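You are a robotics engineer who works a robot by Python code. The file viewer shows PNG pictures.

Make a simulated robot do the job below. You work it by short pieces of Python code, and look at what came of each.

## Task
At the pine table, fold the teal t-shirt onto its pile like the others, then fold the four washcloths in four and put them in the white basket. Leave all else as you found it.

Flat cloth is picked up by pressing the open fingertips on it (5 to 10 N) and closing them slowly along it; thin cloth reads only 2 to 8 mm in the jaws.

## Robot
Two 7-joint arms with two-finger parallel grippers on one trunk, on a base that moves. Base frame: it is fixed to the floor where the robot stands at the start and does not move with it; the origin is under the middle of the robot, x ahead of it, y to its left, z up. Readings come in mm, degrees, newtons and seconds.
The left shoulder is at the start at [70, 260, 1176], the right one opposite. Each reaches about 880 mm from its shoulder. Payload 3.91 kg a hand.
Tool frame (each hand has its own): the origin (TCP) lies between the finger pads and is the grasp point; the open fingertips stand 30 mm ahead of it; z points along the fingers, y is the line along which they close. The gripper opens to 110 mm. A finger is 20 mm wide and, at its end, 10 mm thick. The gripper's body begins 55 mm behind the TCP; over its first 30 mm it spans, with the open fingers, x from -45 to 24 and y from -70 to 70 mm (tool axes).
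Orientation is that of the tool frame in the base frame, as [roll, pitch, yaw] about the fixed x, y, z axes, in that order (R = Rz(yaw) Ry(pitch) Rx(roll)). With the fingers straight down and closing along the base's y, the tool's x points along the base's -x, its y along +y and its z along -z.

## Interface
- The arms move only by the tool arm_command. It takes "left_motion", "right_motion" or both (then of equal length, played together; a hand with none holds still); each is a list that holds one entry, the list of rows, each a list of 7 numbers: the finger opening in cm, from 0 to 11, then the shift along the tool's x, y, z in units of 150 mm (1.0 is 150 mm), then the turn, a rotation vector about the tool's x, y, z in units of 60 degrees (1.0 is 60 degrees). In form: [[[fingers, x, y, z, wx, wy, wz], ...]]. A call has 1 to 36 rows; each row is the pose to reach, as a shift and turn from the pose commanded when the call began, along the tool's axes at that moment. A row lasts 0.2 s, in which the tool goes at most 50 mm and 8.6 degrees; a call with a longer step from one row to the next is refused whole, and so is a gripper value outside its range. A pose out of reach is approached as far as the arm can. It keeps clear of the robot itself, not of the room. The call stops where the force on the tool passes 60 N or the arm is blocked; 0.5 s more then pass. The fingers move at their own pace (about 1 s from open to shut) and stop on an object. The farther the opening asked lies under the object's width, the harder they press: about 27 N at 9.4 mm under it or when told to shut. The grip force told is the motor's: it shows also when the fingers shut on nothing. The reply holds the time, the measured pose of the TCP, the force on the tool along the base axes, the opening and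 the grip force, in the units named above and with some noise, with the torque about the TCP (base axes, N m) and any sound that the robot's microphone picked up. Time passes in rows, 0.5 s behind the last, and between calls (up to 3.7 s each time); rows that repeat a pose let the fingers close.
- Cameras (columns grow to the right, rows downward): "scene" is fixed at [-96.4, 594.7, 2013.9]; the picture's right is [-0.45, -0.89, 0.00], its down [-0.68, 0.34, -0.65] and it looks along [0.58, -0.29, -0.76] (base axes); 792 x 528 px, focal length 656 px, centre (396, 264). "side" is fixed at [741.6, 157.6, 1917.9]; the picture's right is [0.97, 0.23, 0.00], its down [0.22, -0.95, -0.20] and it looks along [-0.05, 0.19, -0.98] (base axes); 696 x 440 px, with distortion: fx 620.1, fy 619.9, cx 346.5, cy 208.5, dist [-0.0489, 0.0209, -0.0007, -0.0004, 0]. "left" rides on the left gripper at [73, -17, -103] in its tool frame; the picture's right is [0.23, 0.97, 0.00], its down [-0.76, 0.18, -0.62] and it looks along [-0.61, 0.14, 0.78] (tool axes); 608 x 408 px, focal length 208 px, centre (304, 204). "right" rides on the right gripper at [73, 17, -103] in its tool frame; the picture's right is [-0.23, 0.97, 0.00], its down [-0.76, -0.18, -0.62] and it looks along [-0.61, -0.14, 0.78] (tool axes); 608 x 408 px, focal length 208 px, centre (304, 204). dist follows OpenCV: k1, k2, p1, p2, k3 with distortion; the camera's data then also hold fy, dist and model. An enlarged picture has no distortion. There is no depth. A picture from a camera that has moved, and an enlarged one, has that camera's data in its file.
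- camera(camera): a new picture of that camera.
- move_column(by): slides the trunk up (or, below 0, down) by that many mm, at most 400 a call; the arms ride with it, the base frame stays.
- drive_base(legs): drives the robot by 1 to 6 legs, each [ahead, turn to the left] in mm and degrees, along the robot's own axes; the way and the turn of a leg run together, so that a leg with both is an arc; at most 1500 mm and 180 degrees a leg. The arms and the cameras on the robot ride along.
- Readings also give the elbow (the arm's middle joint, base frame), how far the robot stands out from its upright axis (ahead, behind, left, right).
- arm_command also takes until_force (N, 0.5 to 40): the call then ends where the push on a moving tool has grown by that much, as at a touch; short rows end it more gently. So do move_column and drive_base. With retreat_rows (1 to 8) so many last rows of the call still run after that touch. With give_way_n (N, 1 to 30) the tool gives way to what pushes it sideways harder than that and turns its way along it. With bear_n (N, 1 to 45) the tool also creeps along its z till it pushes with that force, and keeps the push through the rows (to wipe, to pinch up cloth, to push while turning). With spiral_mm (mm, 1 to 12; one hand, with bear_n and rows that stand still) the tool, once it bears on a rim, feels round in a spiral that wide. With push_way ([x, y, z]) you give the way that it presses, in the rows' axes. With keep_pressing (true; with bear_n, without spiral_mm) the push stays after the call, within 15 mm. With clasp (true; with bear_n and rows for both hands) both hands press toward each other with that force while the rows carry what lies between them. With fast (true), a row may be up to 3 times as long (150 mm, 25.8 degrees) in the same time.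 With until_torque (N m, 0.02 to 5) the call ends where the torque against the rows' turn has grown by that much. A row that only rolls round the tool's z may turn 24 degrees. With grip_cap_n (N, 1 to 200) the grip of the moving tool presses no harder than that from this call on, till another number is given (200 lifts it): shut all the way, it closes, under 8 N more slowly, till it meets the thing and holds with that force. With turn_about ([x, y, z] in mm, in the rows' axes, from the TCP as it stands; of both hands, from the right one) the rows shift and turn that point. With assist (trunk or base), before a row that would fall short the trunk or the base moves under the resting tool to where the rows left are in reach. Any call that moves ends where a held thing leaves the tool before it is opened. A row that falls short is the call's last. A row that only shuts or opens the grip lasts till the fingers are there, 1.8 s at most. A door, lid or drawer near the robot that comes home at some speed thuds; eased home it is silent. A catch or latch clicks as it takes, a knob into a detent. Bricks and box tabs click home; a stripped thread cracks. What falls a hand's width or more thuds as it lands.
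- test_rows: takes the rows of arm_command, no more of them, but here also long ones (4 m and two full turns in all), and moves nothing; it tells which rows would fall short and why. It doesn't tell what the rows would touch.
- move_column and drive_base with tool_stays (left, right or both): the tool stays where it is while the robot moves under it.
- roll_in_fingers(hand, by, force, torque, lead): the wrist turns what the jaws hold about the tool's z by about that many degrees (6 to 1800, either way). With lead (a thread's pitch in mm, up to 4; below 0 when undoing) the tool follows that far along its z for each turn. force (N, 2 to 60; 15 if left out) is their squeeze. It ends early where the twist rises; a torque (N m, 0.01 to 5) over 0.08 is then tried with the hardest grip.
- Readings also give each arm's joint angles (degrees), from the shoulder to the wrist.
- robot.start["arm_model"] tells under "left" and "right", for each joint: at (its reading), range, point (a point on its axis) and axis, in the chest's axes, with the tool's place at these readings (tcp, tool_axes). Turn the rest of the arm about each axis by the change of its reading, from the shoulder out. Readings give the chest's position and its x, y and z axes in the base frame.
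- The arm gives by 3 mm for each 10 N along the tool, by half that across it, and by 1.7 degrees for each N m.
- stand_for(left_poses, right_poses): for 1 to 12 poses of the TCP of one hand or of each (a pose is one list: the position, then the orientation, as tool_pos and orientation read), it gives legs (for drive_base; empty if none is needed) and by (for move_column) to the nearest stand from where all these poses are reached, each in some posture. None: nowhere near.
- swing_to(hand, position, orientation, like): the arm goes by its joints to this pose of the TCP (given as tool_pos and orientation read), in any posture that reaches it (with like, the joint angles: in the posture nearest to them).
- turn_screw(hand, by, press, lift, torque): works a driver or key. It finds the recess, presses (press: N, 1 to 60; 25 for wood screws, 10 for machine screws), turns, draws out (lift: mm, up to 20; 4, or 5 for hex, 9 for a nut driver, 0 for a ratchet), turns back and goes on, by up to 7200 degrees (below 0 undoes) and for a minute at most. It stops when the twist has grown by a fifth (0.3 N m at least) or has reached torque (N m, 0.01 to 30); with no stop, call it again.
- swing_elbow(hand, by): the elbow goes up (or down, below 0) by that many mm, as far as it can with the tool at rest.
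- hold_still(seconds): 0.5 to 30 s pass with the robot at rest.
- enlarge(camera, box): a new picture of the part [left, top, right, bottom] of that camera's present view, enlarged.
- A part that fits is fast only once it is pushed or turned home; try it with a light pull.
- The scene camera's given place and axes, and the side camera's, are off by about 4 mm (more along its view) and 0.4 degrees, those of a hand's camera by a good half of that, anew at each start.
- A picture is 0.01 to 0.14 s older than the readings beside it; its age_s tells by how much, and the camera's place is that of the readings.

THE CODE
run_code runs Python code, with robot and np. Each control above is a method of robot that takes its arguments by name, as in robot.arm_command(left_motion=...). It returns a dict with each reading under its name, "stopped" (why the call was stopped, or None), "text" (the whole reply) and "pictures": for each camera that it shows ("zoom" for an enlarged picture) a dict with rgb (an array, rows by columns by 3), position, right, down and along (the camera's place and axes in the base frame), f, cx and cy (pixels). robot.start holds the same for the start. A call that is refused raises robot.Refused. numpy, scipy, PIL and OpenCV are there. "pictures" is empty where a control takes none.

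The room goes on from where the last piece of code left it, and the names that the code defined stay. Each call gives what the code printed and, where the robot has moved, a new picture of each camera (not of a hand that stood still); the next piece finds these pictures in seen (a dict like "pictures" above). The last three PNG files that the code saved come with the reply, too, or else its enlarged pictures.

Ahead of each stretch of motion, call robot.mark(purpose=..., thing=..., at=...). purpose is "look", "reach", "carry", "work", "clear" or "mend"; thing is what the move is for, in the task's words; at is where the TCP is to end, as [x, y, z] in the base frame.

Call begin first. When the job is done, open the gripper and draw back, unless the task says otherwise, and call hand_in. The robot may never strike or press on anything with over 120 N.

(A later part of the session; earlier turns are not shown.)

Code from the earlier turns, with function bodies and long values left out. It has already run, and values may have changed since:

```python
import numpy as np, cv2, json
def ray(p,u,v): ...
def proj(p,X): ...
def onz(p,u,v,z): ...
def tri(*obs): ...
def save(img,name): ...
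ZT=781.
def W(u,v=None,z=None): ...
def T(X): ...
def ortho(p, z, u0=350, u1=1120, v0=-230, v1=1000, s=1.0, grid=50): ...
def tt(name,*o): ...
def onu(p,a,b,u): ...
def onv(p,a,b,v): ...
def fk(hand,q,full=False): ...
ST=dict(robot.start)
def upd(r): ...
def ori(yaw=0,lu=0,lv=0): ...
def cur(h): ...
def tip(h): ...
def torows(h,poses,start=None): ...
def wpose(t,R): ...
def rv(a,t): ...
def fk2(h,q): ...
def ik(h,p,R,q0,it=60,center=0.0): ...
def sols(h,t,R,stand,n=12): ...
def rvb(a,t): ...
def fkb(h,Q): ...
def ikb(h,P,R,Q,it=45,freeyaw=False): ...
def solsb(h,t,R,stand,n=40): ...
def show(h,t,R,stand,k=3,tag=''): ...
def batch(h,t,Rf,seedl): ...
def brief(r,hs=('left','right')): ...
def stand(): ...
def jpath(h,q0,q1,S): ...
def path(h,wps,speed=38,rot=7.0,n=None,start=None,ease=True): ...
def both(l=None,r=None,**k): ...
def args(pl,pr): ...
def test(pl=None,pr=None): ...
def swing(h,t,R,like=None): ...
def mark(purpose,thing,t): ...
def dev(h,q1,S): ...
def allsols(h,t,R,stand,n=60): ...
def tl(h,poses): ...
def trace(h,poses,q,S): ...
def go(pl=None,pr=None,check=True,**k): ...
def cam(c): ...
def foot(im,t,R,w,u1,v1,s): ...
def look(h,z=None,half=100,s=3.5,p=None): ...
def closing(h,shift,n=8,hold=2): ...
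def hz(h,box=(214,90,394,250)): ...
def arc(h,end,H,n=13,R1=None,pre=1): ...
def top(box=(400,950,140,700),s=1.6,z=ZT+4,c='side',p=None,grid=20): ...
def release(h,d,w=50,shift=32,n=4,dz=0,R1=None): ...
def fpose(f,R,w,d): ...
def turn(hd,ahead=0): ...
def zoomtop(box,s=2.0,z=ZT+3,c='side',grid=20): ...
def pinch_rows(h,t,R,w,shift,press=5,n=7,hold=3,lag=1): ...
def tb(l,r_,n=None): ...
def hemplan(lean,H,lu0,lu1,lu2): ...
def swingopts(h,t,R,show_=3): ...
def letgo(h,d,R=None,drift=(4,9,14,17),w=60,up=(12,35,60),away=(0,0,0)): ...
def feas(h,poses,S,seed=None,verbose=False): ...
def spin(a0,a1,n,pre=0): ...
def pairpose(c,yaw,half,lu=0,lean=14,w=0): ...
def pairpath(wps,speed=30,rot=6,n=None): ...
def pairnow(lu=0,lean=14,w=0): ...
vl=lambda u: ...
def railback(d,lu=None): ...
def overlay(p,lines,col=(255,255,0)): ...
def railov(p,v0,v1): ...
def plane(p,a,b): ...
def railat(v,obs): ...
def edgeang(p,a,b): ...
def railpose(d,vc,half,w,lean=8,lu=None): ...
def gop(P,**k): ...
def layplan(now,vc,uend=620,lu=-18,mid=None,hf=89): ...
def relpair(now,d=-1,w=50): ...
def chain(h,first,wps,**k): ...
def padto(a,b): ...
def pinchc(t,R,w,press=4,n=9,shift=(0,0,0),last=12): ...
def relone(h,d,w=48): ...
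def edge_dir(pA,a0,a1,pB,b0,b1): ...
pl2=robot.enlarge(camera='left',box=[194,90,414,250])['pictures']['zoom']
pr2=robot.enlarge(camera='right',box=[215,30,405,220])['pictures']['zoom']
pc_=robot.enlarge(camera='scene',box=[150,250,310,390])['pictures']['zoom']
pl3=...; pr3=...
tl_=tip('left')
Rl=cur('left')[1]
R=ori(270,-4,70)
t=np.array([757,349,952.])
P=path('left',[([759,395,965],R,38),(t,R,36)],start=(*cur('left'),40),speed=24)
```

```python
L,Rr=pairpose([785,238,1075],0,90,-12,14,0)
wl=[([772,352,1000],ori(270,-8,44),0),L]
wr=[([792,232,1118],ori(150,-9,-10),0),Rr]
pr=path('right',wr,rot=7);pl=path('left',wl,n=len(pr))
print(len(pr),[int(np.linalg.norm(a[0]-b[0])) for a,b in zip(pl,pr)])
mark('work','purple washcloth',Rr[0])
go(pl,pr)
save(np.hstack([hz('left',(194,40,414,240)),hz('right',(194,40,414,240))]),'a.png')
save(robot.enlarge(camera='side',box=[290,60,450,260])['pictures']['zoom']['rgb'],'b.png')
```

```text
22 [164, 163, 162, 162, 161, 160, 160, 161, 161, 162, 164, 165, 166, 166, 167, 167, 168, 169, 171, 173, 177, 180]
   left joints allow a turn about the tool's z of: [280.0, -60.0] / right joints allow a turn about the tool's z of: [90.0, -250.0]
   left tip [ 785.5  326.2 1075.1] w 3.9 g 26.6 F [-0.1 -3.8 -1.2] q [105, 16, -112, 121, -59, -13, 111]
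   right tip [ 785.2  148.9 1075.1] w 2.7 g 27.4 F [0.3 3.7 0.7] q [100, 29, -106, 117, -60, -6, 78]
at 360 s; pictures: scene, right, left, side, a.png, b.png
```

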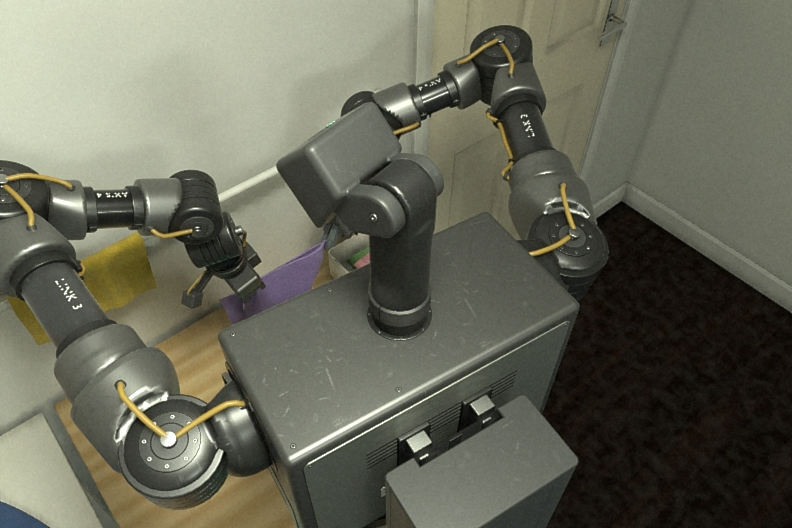

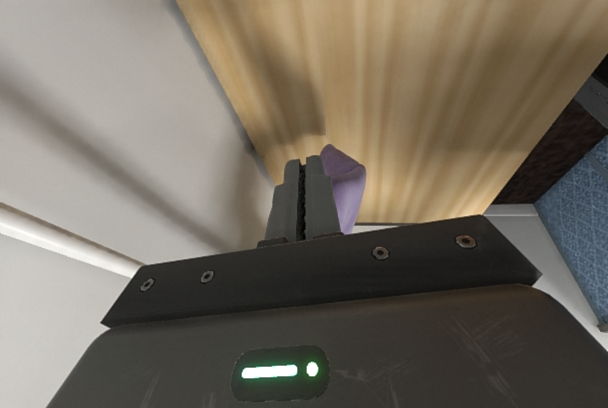

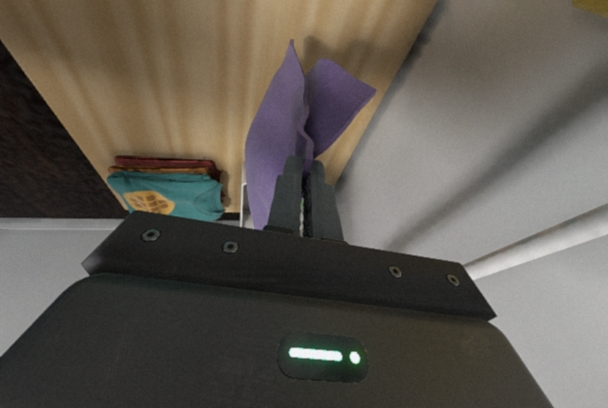

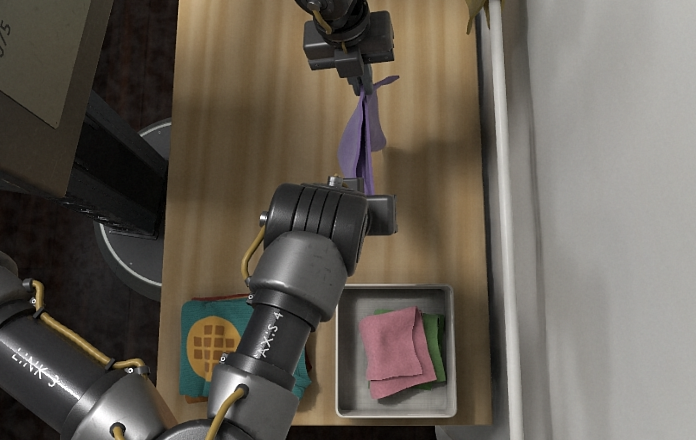

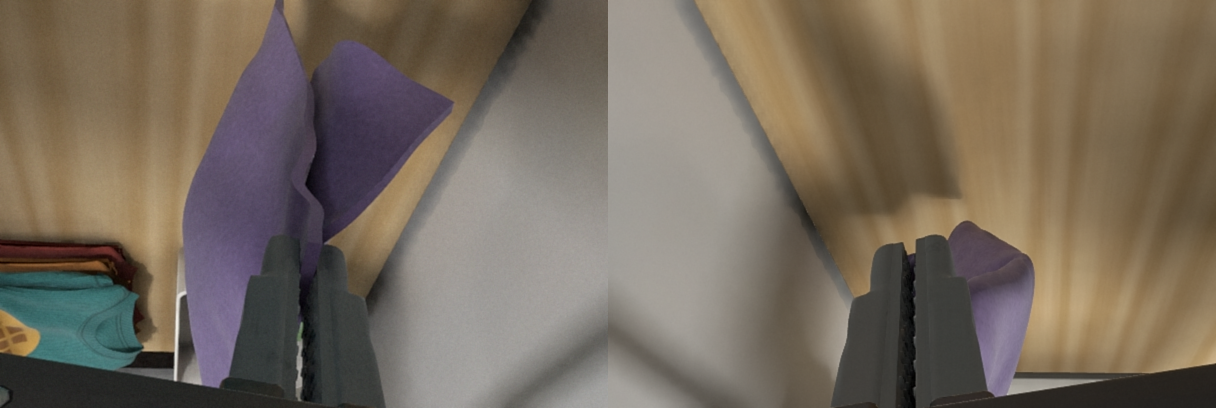

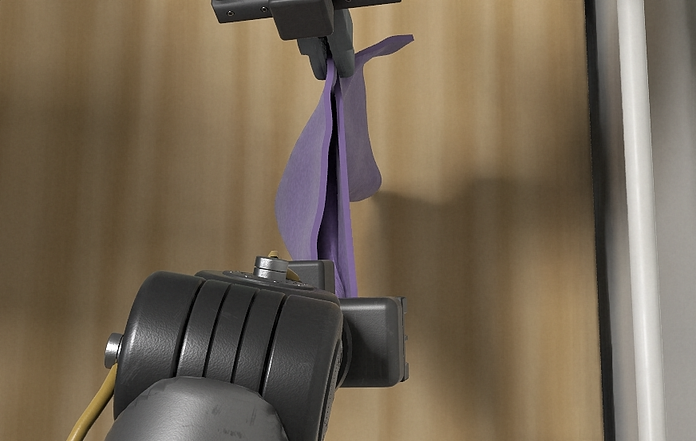

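```python
a=robot.enlarge(camera='left',box=[265,120,345,240])['pictures']['zoom']['rgb'];save((a.astype(float)*1.7).clip(0,255),'a.png')
b=robot.enlarge(camera='side',box=[335,55,405,135])['pictures']['zoom']['rgb'];save((b.astype(float)*1.5).clip(0,255),'b.png')
c=robot.enlarge(camera='scene',box=[205,220,345,330])['pictures']['zoom']['rgb'];save((c.astype(float)*1.3).clip(0,255),'c.png')
```

```text
at 363 s; pictures: a.png, b.png, c.png
```

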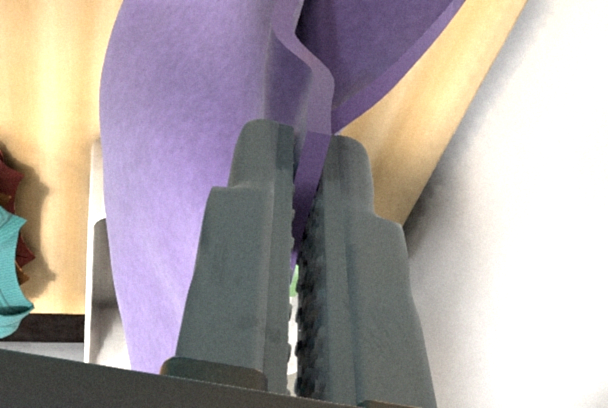

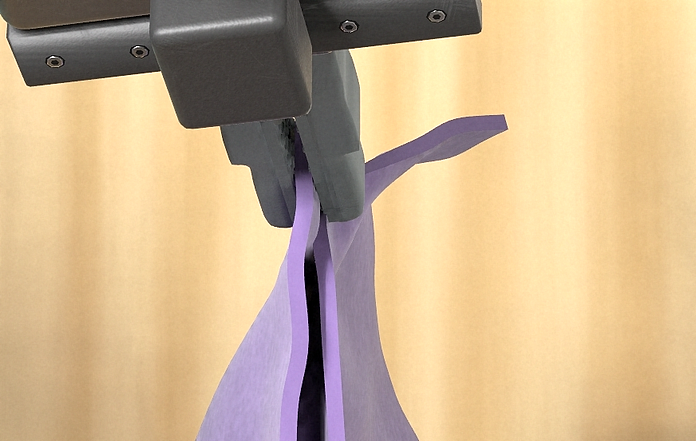

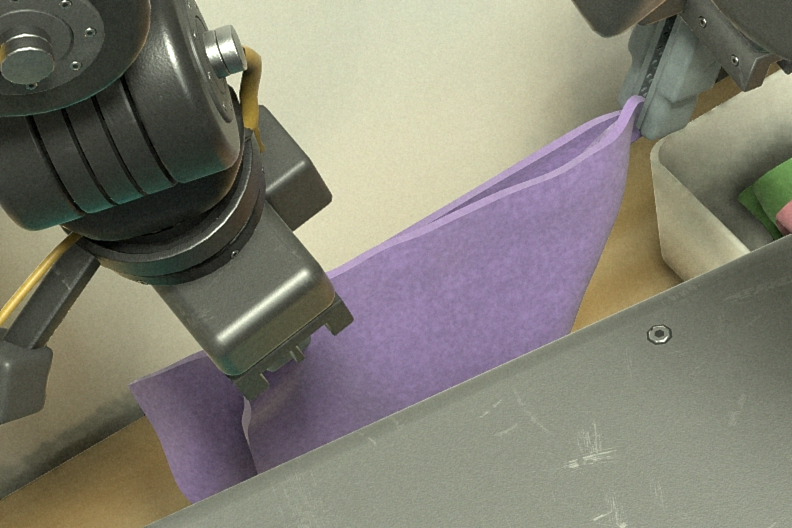

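```python
t=tip('left')
mark('mend','purple washcloth',t+[0,12,0])
P=[(t+[0,a,0],ori(270,-12,l),0) for a,l in [(1.5,20),(2,27),(2.5,34),(4,40),(7,45),(10,47),(13,47)]]
go(P,None,until_force=9)
print(ST['right_width'],T(ST['right_wrist_force']).round(1))
a=robot.enlarge(camera='left',box=[214,60,394,240])['pictures']['zoom']['rgb'];save((a.astype(float)*1.5).clip(0,255),'a.png')
b=robot.enlarge(camera='side',box=[300,50,440,220])['pictures']['zoom']['rgb'];save((b.astype(float)*1.4).clip(0,255),'b.png')
```

```text
left joints allow a turn about the tool's z of: [240.0, -90.0]
   left tip [ 784.7  335.9 1075.4] w 3.6 g 26.0 F [-0.5 -9.1 -1.1] q [85, 44, -106, 127, -26, -20, 74]
2.7 [-0.1  8.7  0.6]
at 365 s; pictures: scene, left, side, a.png, b.png
```

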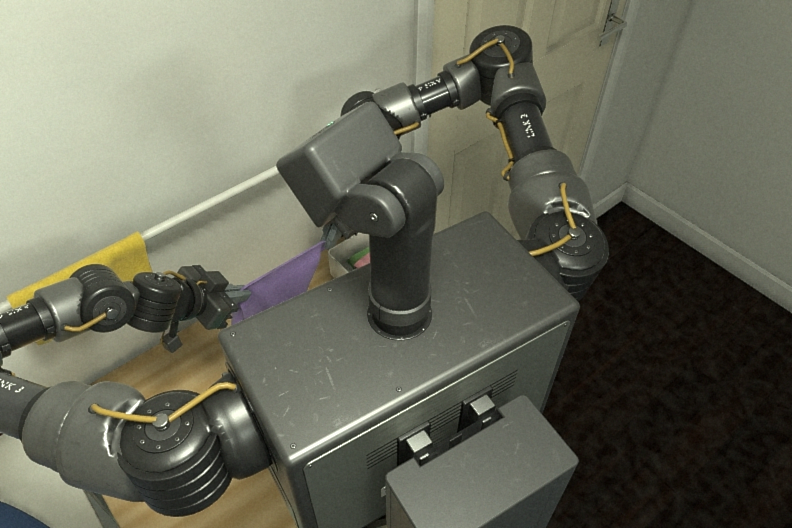

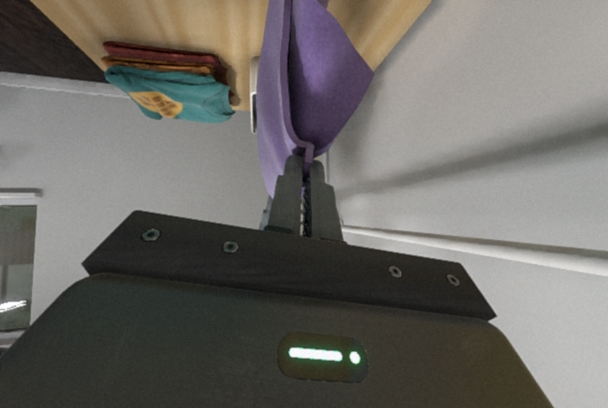

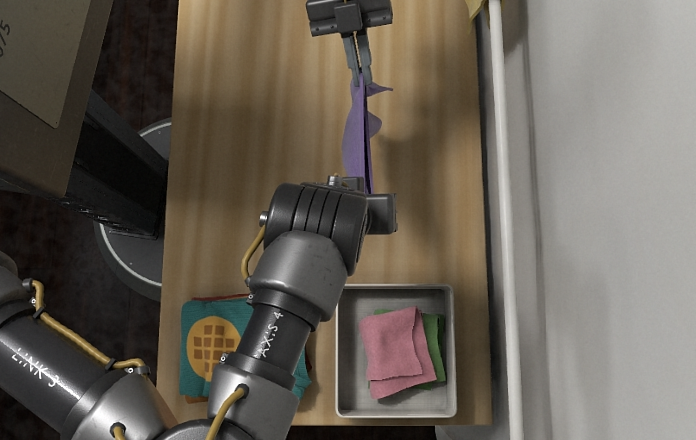

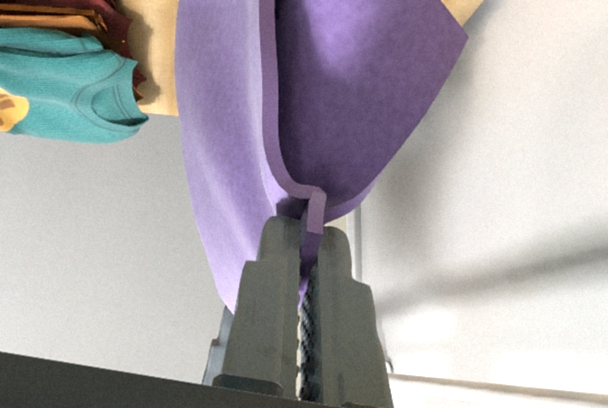

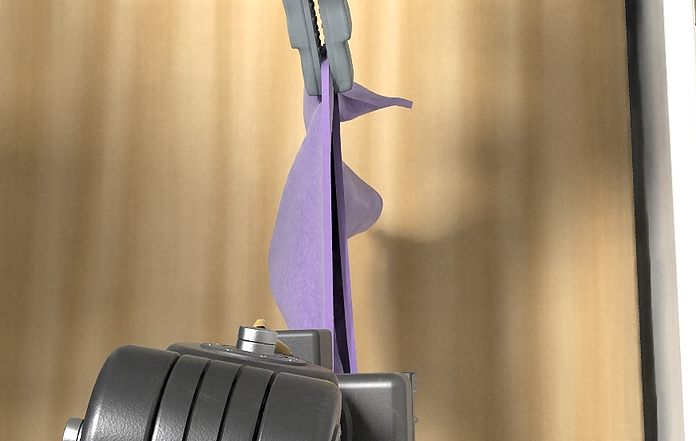

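```python
def pp(u,v,z,hf,lu,ln,w=0): return pairpose([u,v,z],0,hf,lu,ln,w)
WP=[pp(795,238,1030,88,-12,14),pp(760,238,965,88,-14,14),pp(680,238,870,88,-16,12),pp(625,238,802,88,-16,10)]
wl=[p[0] for p in WP];wl[0]=(wl[0][0],ori(270,-12,26),0);wr=[p[1] for p in WP]
pl=path('left',wl,speed=30);pr=path('right',wr,n=len(pl))
print(len(pl),[int(np.linalg.norm(a[0]-b[0])) for a,b in zip(pl,pr)])
mark('mend','purple washcloth',wr[-1][0])
go(pl,pr)
save(top(box=(540,920,80,460),s=2.3),'a.png')
save(look('left',half=150,s=2.6),'b.png')
```

```text
15 [183, 180, 178, 178, 179, 178, 177, 177, 176, 176, 176, 176, 176, 176, 176]
   left joints allow a turn about the tool's z of: [300.0, -260.0] / right joints allow a turn about the tool's z of: [130.0, -240.0]
   left tip [626.9 327.8 802. ] w 3.6 g 25.5 F [ 0.1 -3.7 -0.2] q [61, 2, -124, 109, -63, -57, 114]
   right tip [624.9 145.9 802.8] w 2.7 g 27.0 F [ 0.1  3.5 -0.1] q [61, 30, -123, 116, -32, -52, 55]
at 369 s; pictures: scene, right, left, side, a.png, b.png
```

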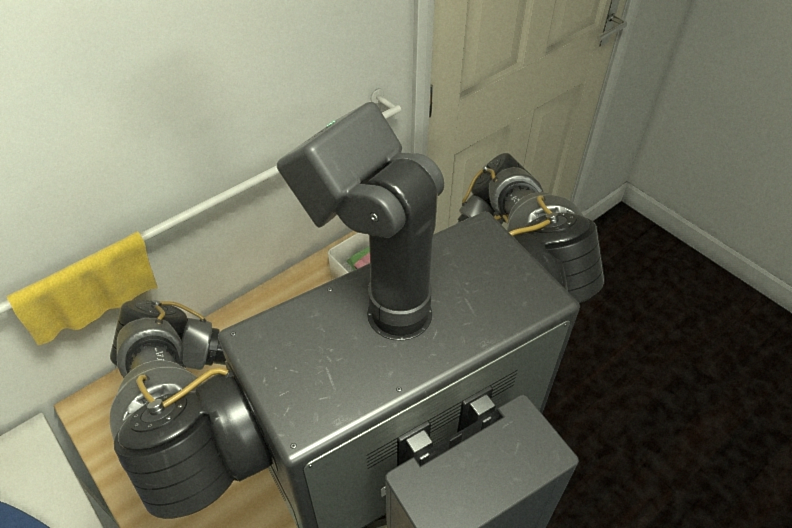

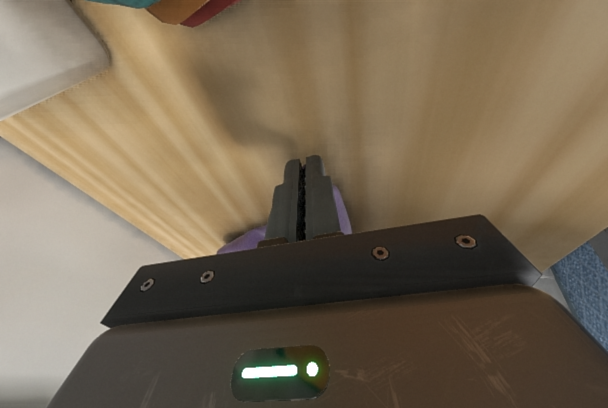

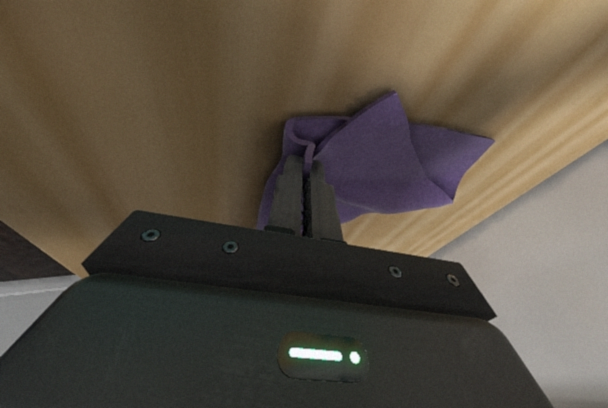

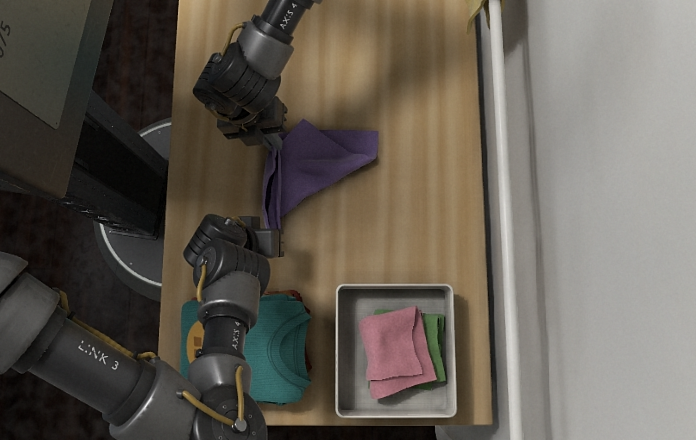

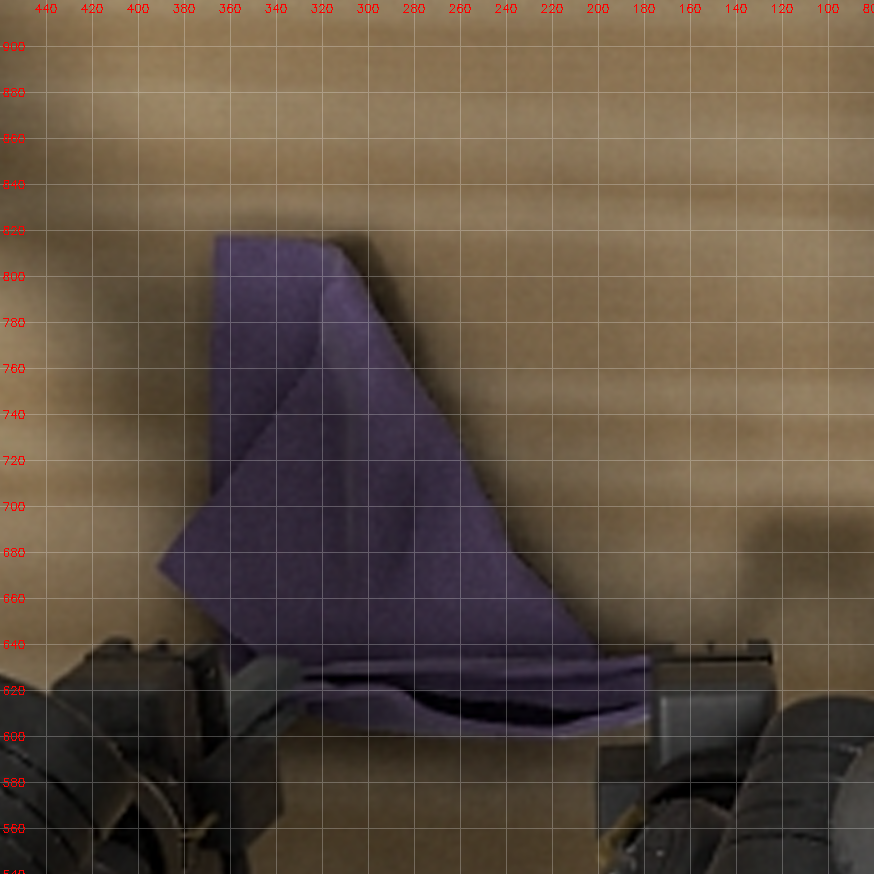

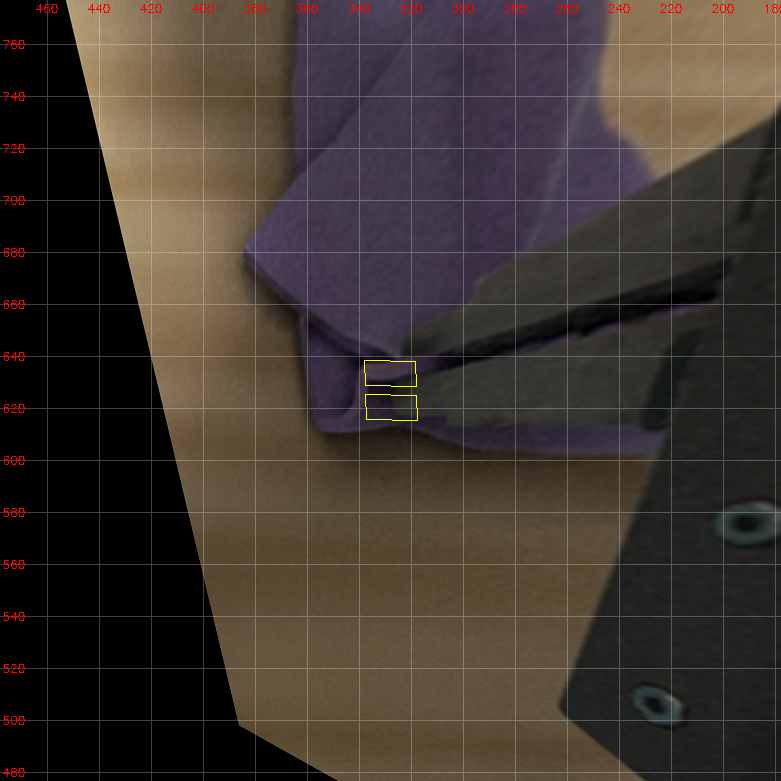

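```python
t=tip('left');R=cur('left')[1]
go([(t+[2,-1,0],R,12),(t+[6,-1,-1],R,18),(t+[7,-1,-1],R,18)],None)
a=robot.enlarge(camera='left',box=[245,90,385,230])['pictures']['zoom']['rgb'];save((a.astype(float)*1.9).clip(0,255),'a.png')
b=robot.enlarge(camera='side',box=[240,110,330,200])['pictures']['zoom']['rgb'];save((b.astype(float)*1.9).clip(0,255),'b.png')
```

```text
left joints allow a turn about the tool's z of: [300.0, -290.0]
   left tip [633.  327.9 800. ] w 18.6 g 0.0 F [-0.3 -0.7 -0.2] q [61, 3, -124, 108, -61, -57, 112]
at 371 s; pictures: scene, left, side, a.png, b.png
```

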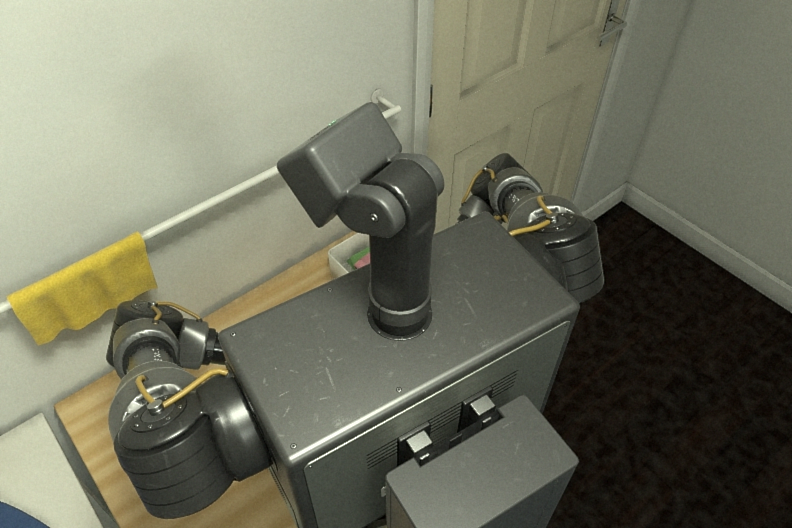

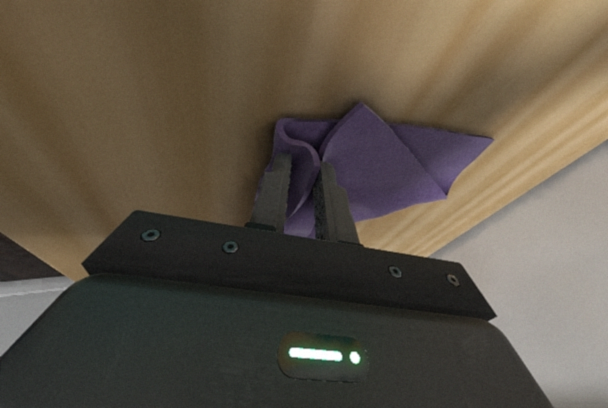

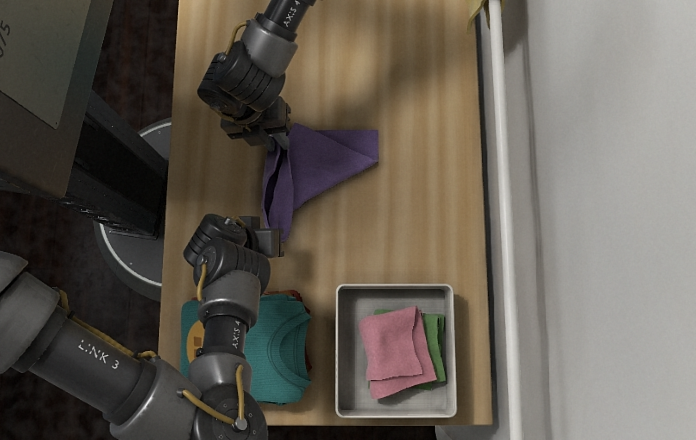

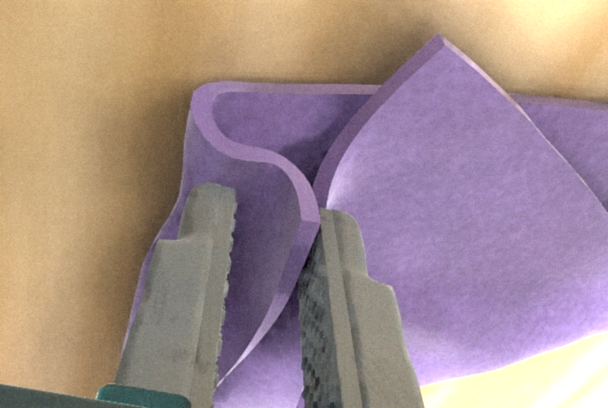

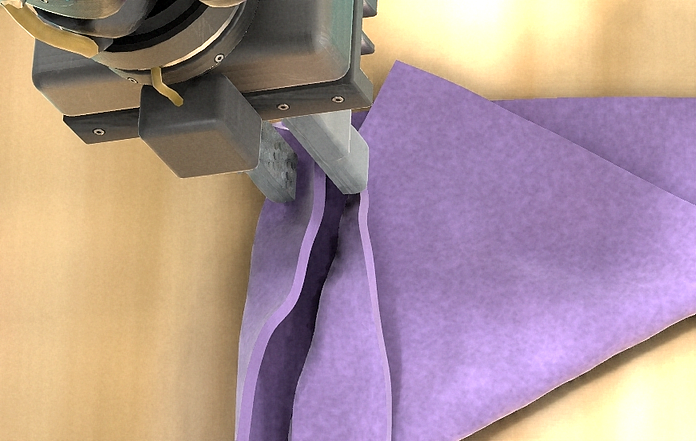

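```python
t=tip('left');R=cur('left')[1]
go([(t+[0,0,-1],R,0)]*3,None)
if 2<ST['left_width']<3.4:
    WP=[pp(660,238,880,90,-16,12),pp(730,238,990,90,-14,14),pp(760,238,1065,91,-12,14)]
    pl=path('left',[p[0] for p in WP],speed=34);pr=path('right',[p[1] for p in WP],n=len(pl))
    mark('work','purple washcloth',WP[-1][1][0])
    go(pl,pr)
save(np.hstack([hz('left',(194,30,414,240)),hz('right',(194,30,414,240))]),'a.png')
save(robot.enlarge(camera='side',box=[270,60,430,260])['pictures']['zoom']['rgb'],'b.png')
```

```text
left joints allow a turn about the tool's z of: [300.0, -290.0]
   left tip [633.2 327.7 799.5] w 3.0 g 20.4 F [-0.3 -0.7 -0.4] q [61, 3, -124, 108, -60, -57, 112]
   left joints allow a turn about the tool's z of: [290.0, -50.0] / right joints allow a turn about the tool's z of: [90.0, -250.0]
   left tip [ 760.2  328.7 1065.2] w 3.0 g 20.3 F [-0.4 -0.4 -0.7] q [99, 16, -105, 126, -68, -17, 116]
   right tip [ 760.8  147.  1064.7] w 2.7 g 27.4 F [ 0.1  0.4 -0.3] q [100, 30, -108, 122, -58, -9, 80]
at 376 s; pictures: scene, right, left, side, a.png, b.png
```

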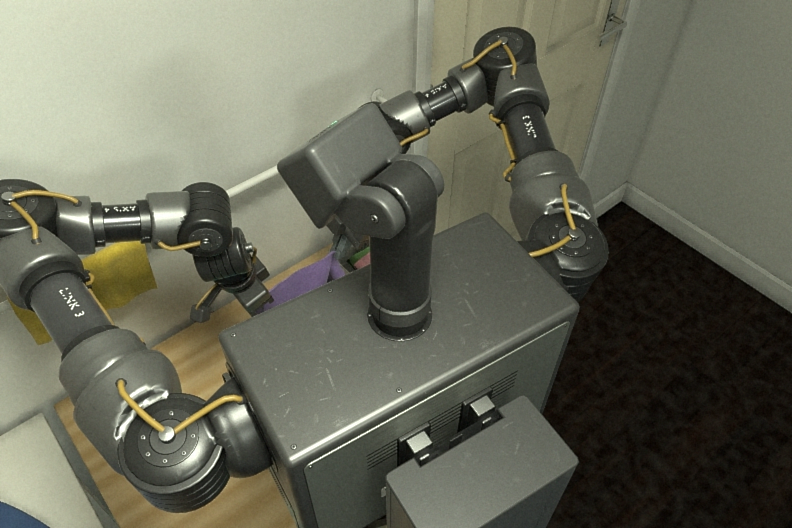

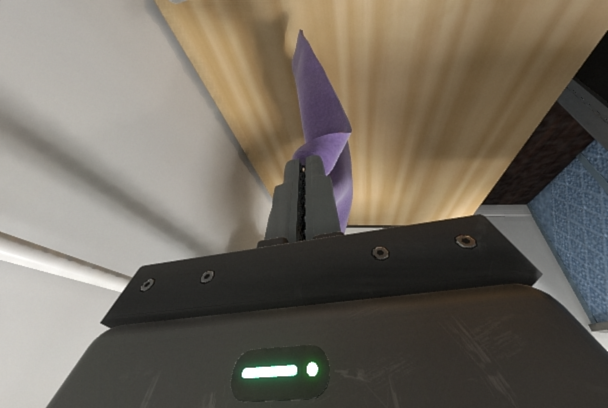

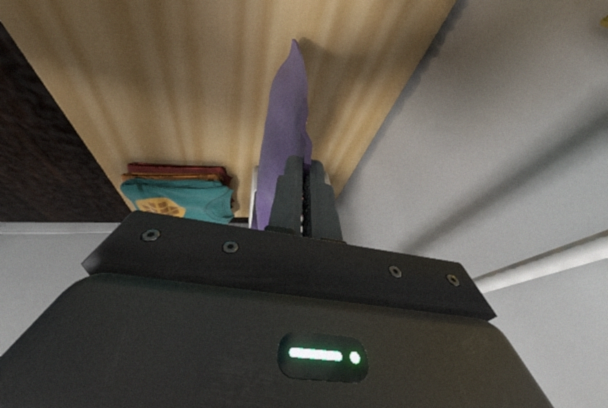

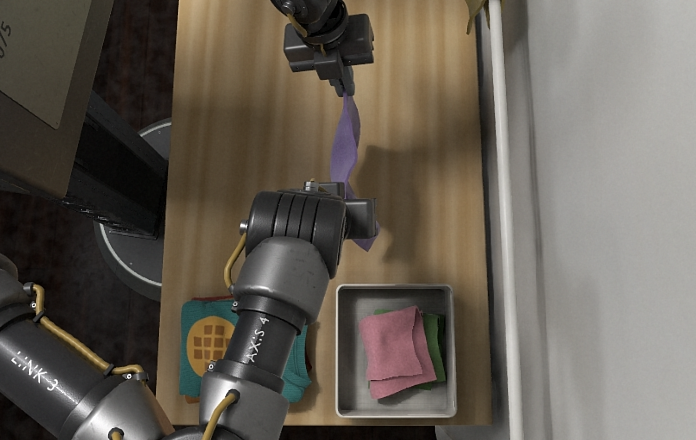

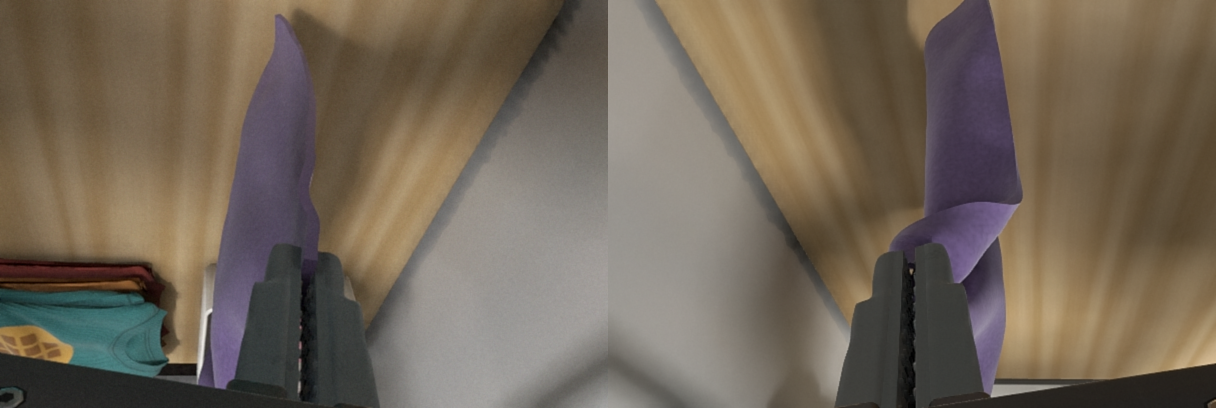

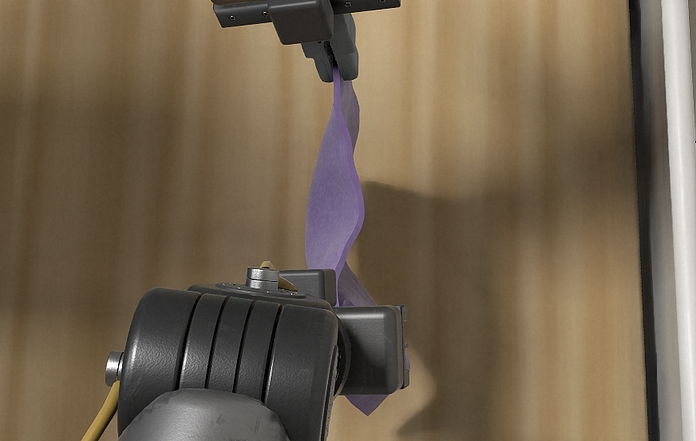

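```python
now=pairnow(-12,14,0)
pl,pr=pairpath([now,[755,238,1025,0,95,-12,14,0],[732,238,988,0,96,-13,14,0],[660,238,918,0,96,-14,14,0],[600,238,868,0,96,-14,14,0]],speed=24)
go(pl,pr)
save(top(box=(520,860,60,420),s=2.4),'a.png')
save(np.hstack([look('left',half=170,s=1.8),look('right',half=170,s=1.8)]),'b.png')
```

```text
left joints allow a turn about the tool's z of: [310.0, -30.0] / right joints allow a turn about the tool's z of: [110.0, -230.0]
   left tip [600.2 332.8 867.4] w 3.0 g 21.1 F [-0.2 -0.7 -0.4] q [69, -2, -126, 125, -74, -57, 138]
   right tip [599.3 141.6 868.1] w 2.7 g 26.8 F [ 0.2  0.5 -0.1] q [66, 35, -120, 129, -40, -52, 63]
at 383 s; pictures: scene, right, left, side, a.png, b.png
```

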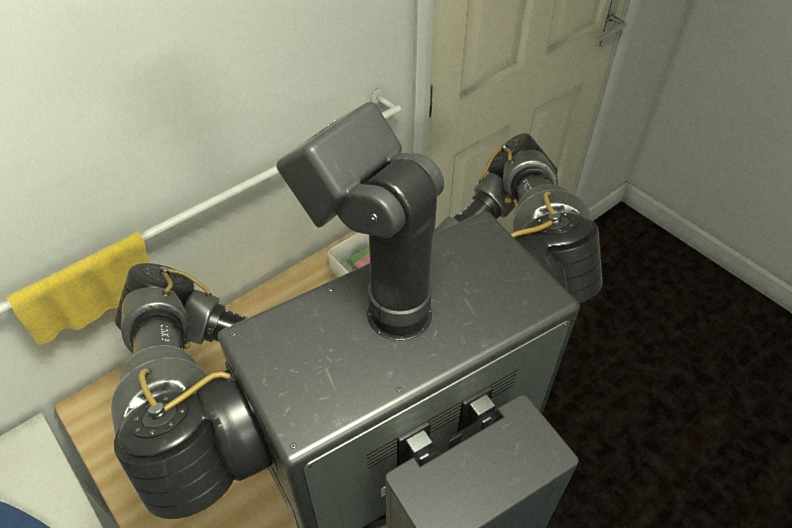

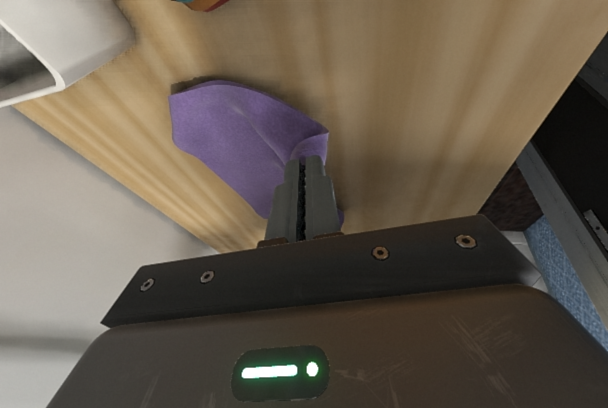

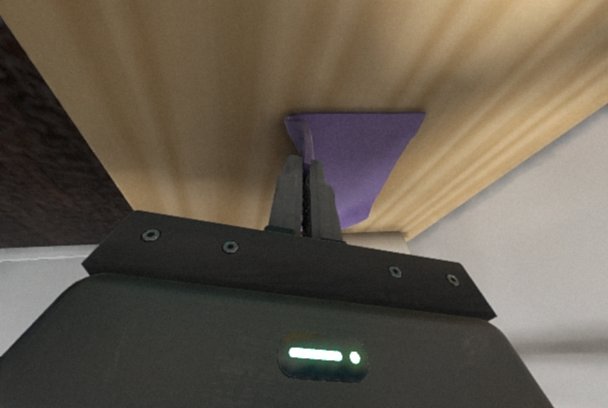

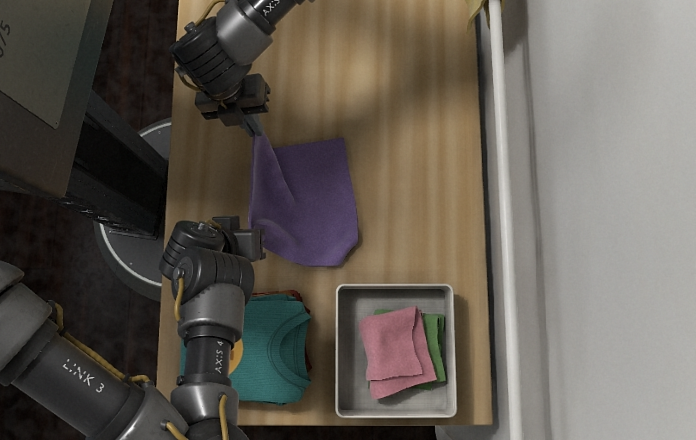

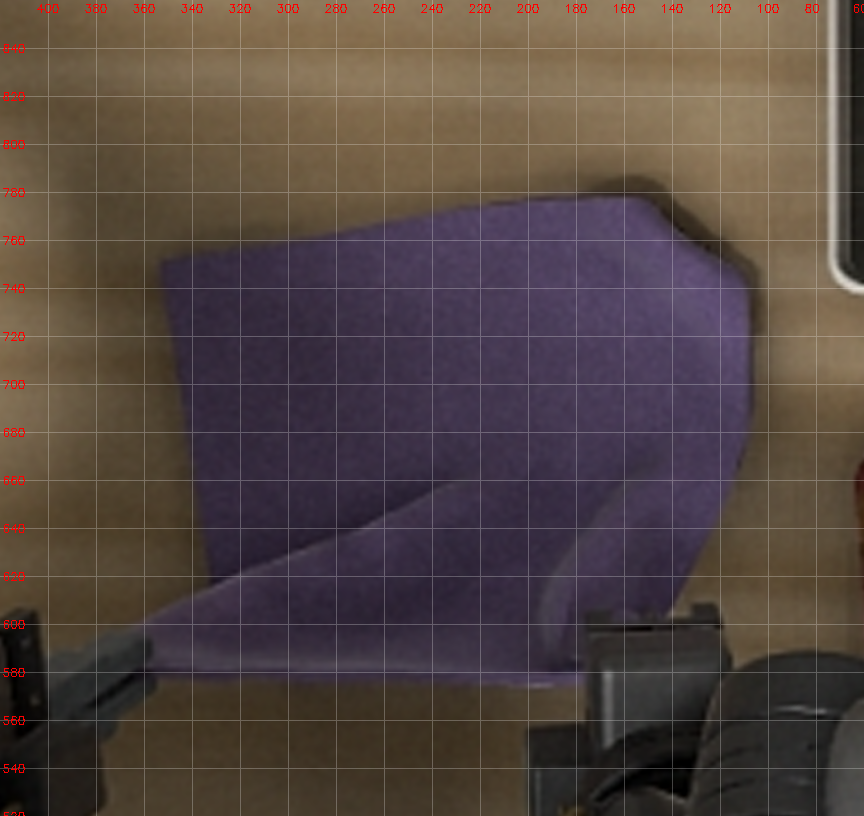

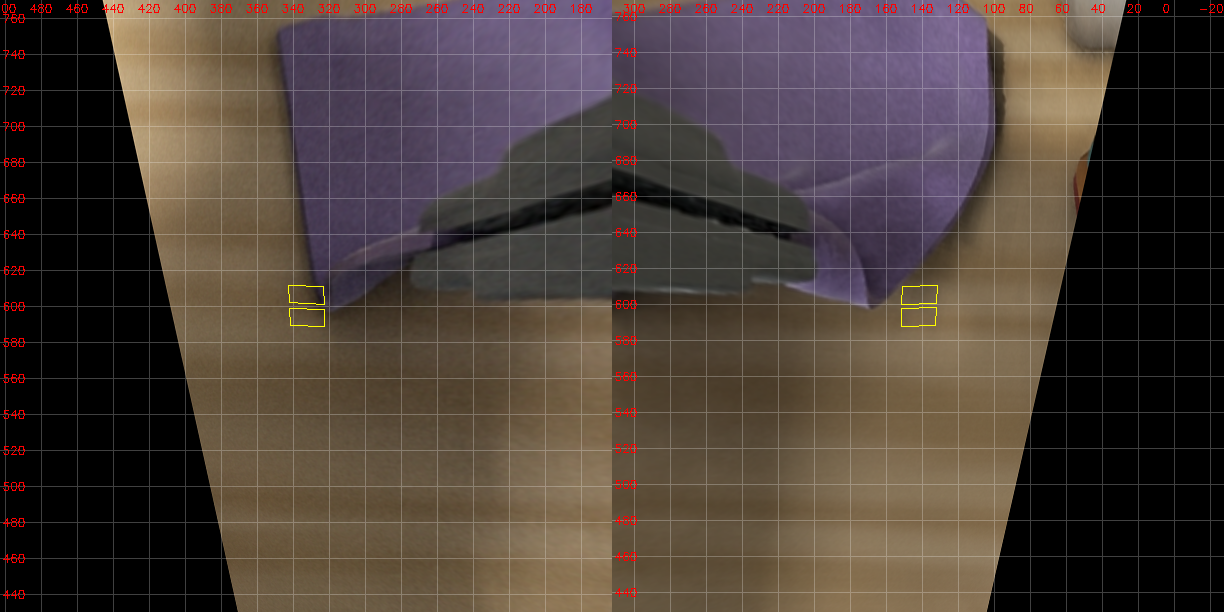

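```python
def pq(u,v,z,yaw,hf,lu,ll,lr,w=0):
    return pairpose([u,v,z],yaw,hf,lu,ll,w)[0],pairpose([u,v,z],yaw,hf,lu,lr,w)[1]
WP=[pq(640,234,882,3,96,-9,15,10),pq(692,234,873,6,96,-2,16,5),pq(737,237,840,8,96,5,17,2),pq(753,238,806,8.7,96,9,17,2)]
pl=path('left',[p[0] for p in WP],speed=20);pr=path('right',[p[1] for p in WP],n=len(pl))
mark('work','purple washcloth',WP[-1][1][0])
go(pl,pr)
save(top(box=(560,860,60,420),s=2.4),'a.png')
save(np.hstack([look('left',z=ZT+6,half=130,s=2.3),look('right',z=ZT+6,half=130,s=2.3)]),'b.png')
save(np.hstack([hz('left',(194,60,414,240)),hz('right',(194,60,414,240))]),'c.png')
```

```text
left joints allow a turn about the tool's z of: [270.0, -100.0] / right joints allow a turn about the tool's z of: [140.0, -230.0]
   left tip [738.3 333.9 806.5] w 3.0 g 20.9 F [-0.3 -0.2 -0.2] q [67, 19, -114, 90, -41, -12, 82]
   right tip [768.1 143.  805.1] w 2.7 g 26.8 F [-0.1  0.4  0.4] q [74, 6, -122, 69, -58, 4, 48]
at 387 s; pictures: scene, right, left, side, a.png, b.png, c.png
```

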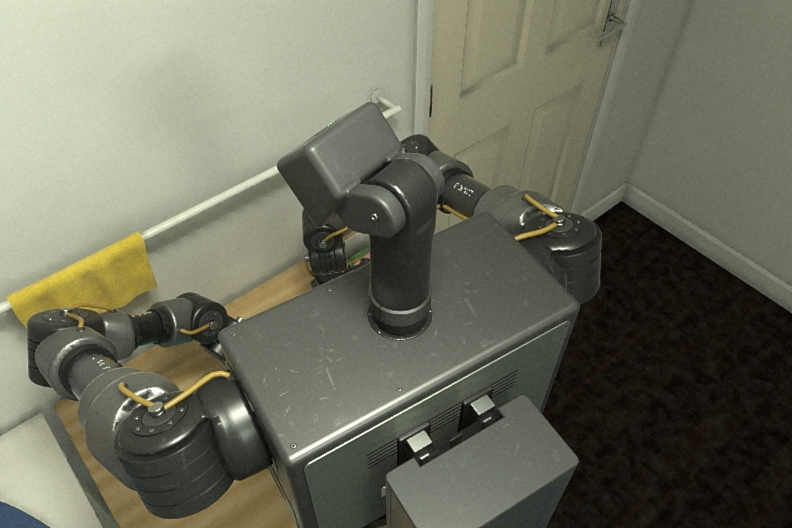

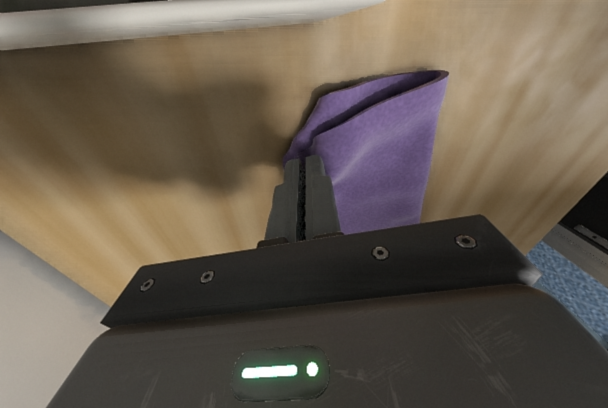

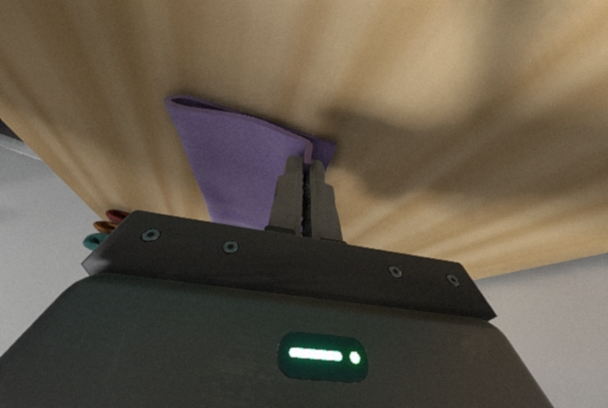

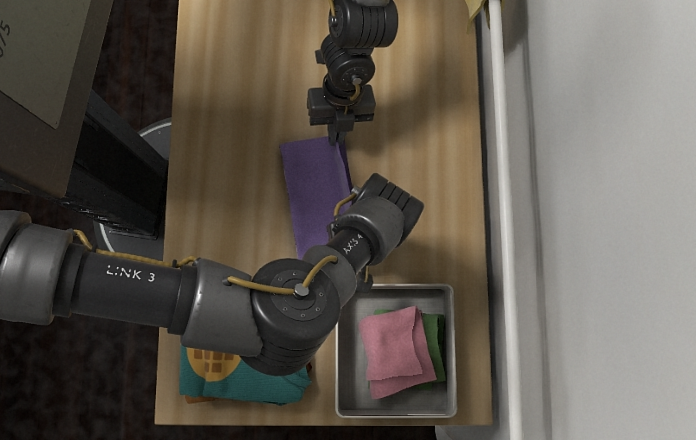

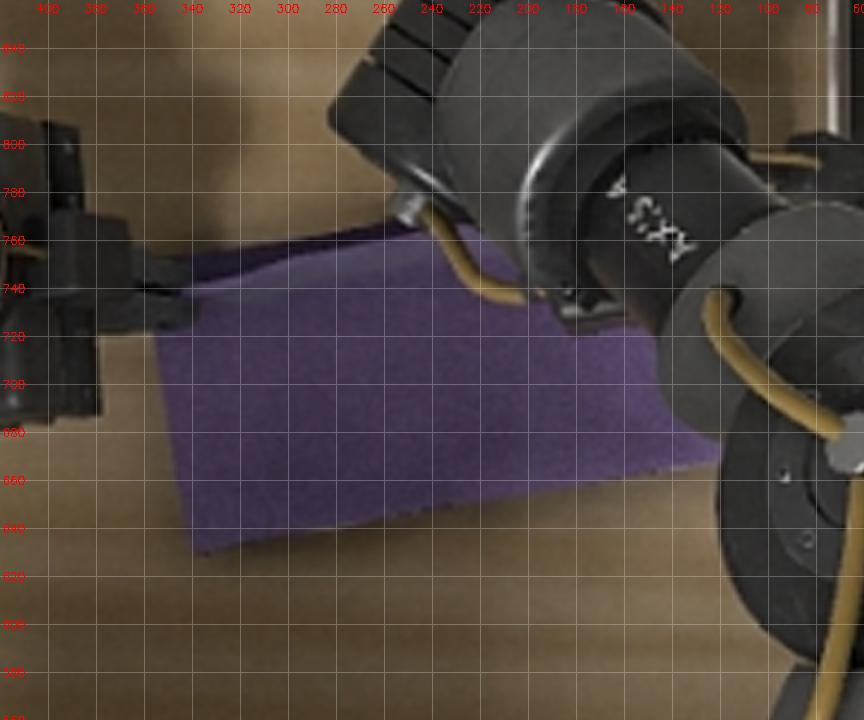

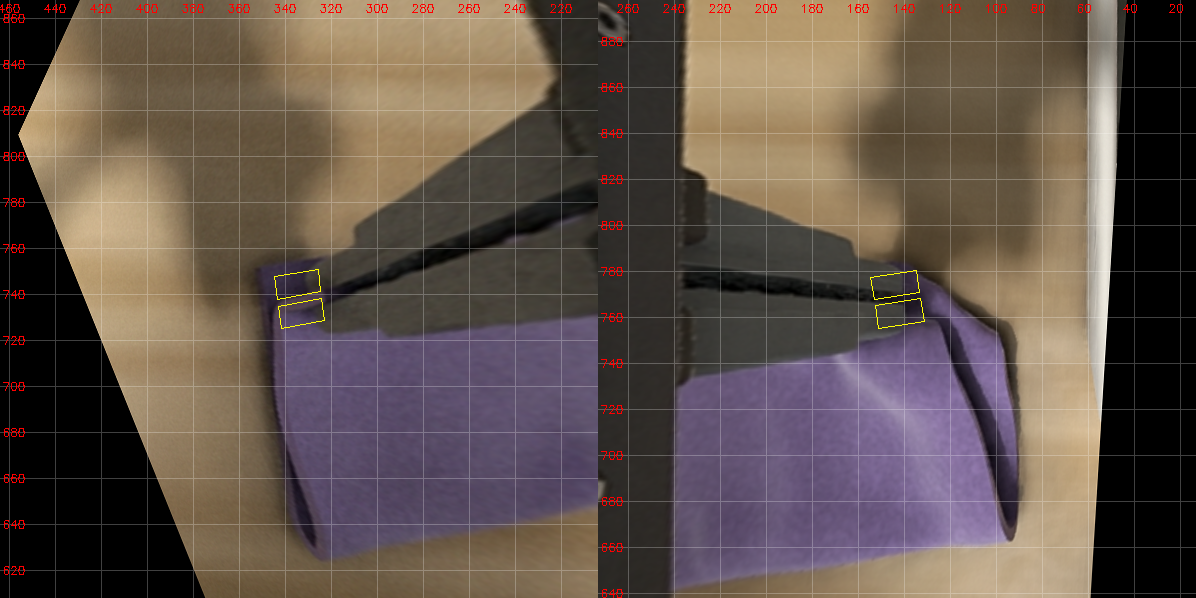

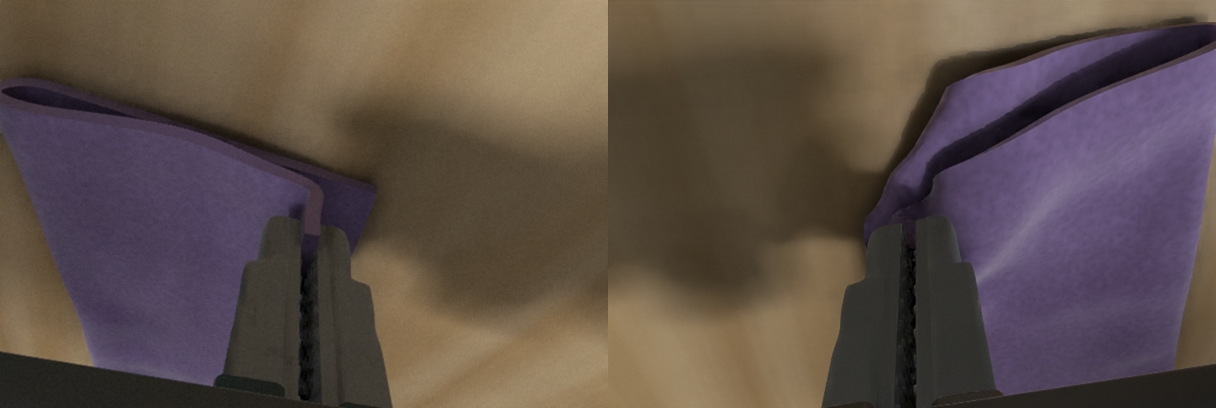

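```python
ev=np.array([-.152,.988,0]);eu=np.array([.988,.152,0])
t=tip('right');R=cur('right')[1]
go(None,[(t-ev*a,R,0) for a in (5,10,15,20)],until_force=2)
print(T(ST['left_wrist_force']).round(1))
save(look('right',z=ZT+6,half=130,s=3),'a.png')
```

```text
STOPPED stopped in row 3 (right hand): the force on the tool changed by as much as was asked; the commanded pose now lies on the row's line, as far along as the tool got
   right joints allow a turn about the tool's z of: [140.0, -230.0] / stopped in row 3 (right hand): the force on the tool changed by as much as was asked; the commanded pose now lies on the row's line, as far along as the tool got
   right tip [769.8 138.7 805. ] w 2.7 g 27.0 F [-0.4  1.7  0.6] q [74, 7, -122, 68, -58, 4, 48]
[-0.1 -1.9 -0.5]
at 388 s; pictures: scene, right, side, a.png
```

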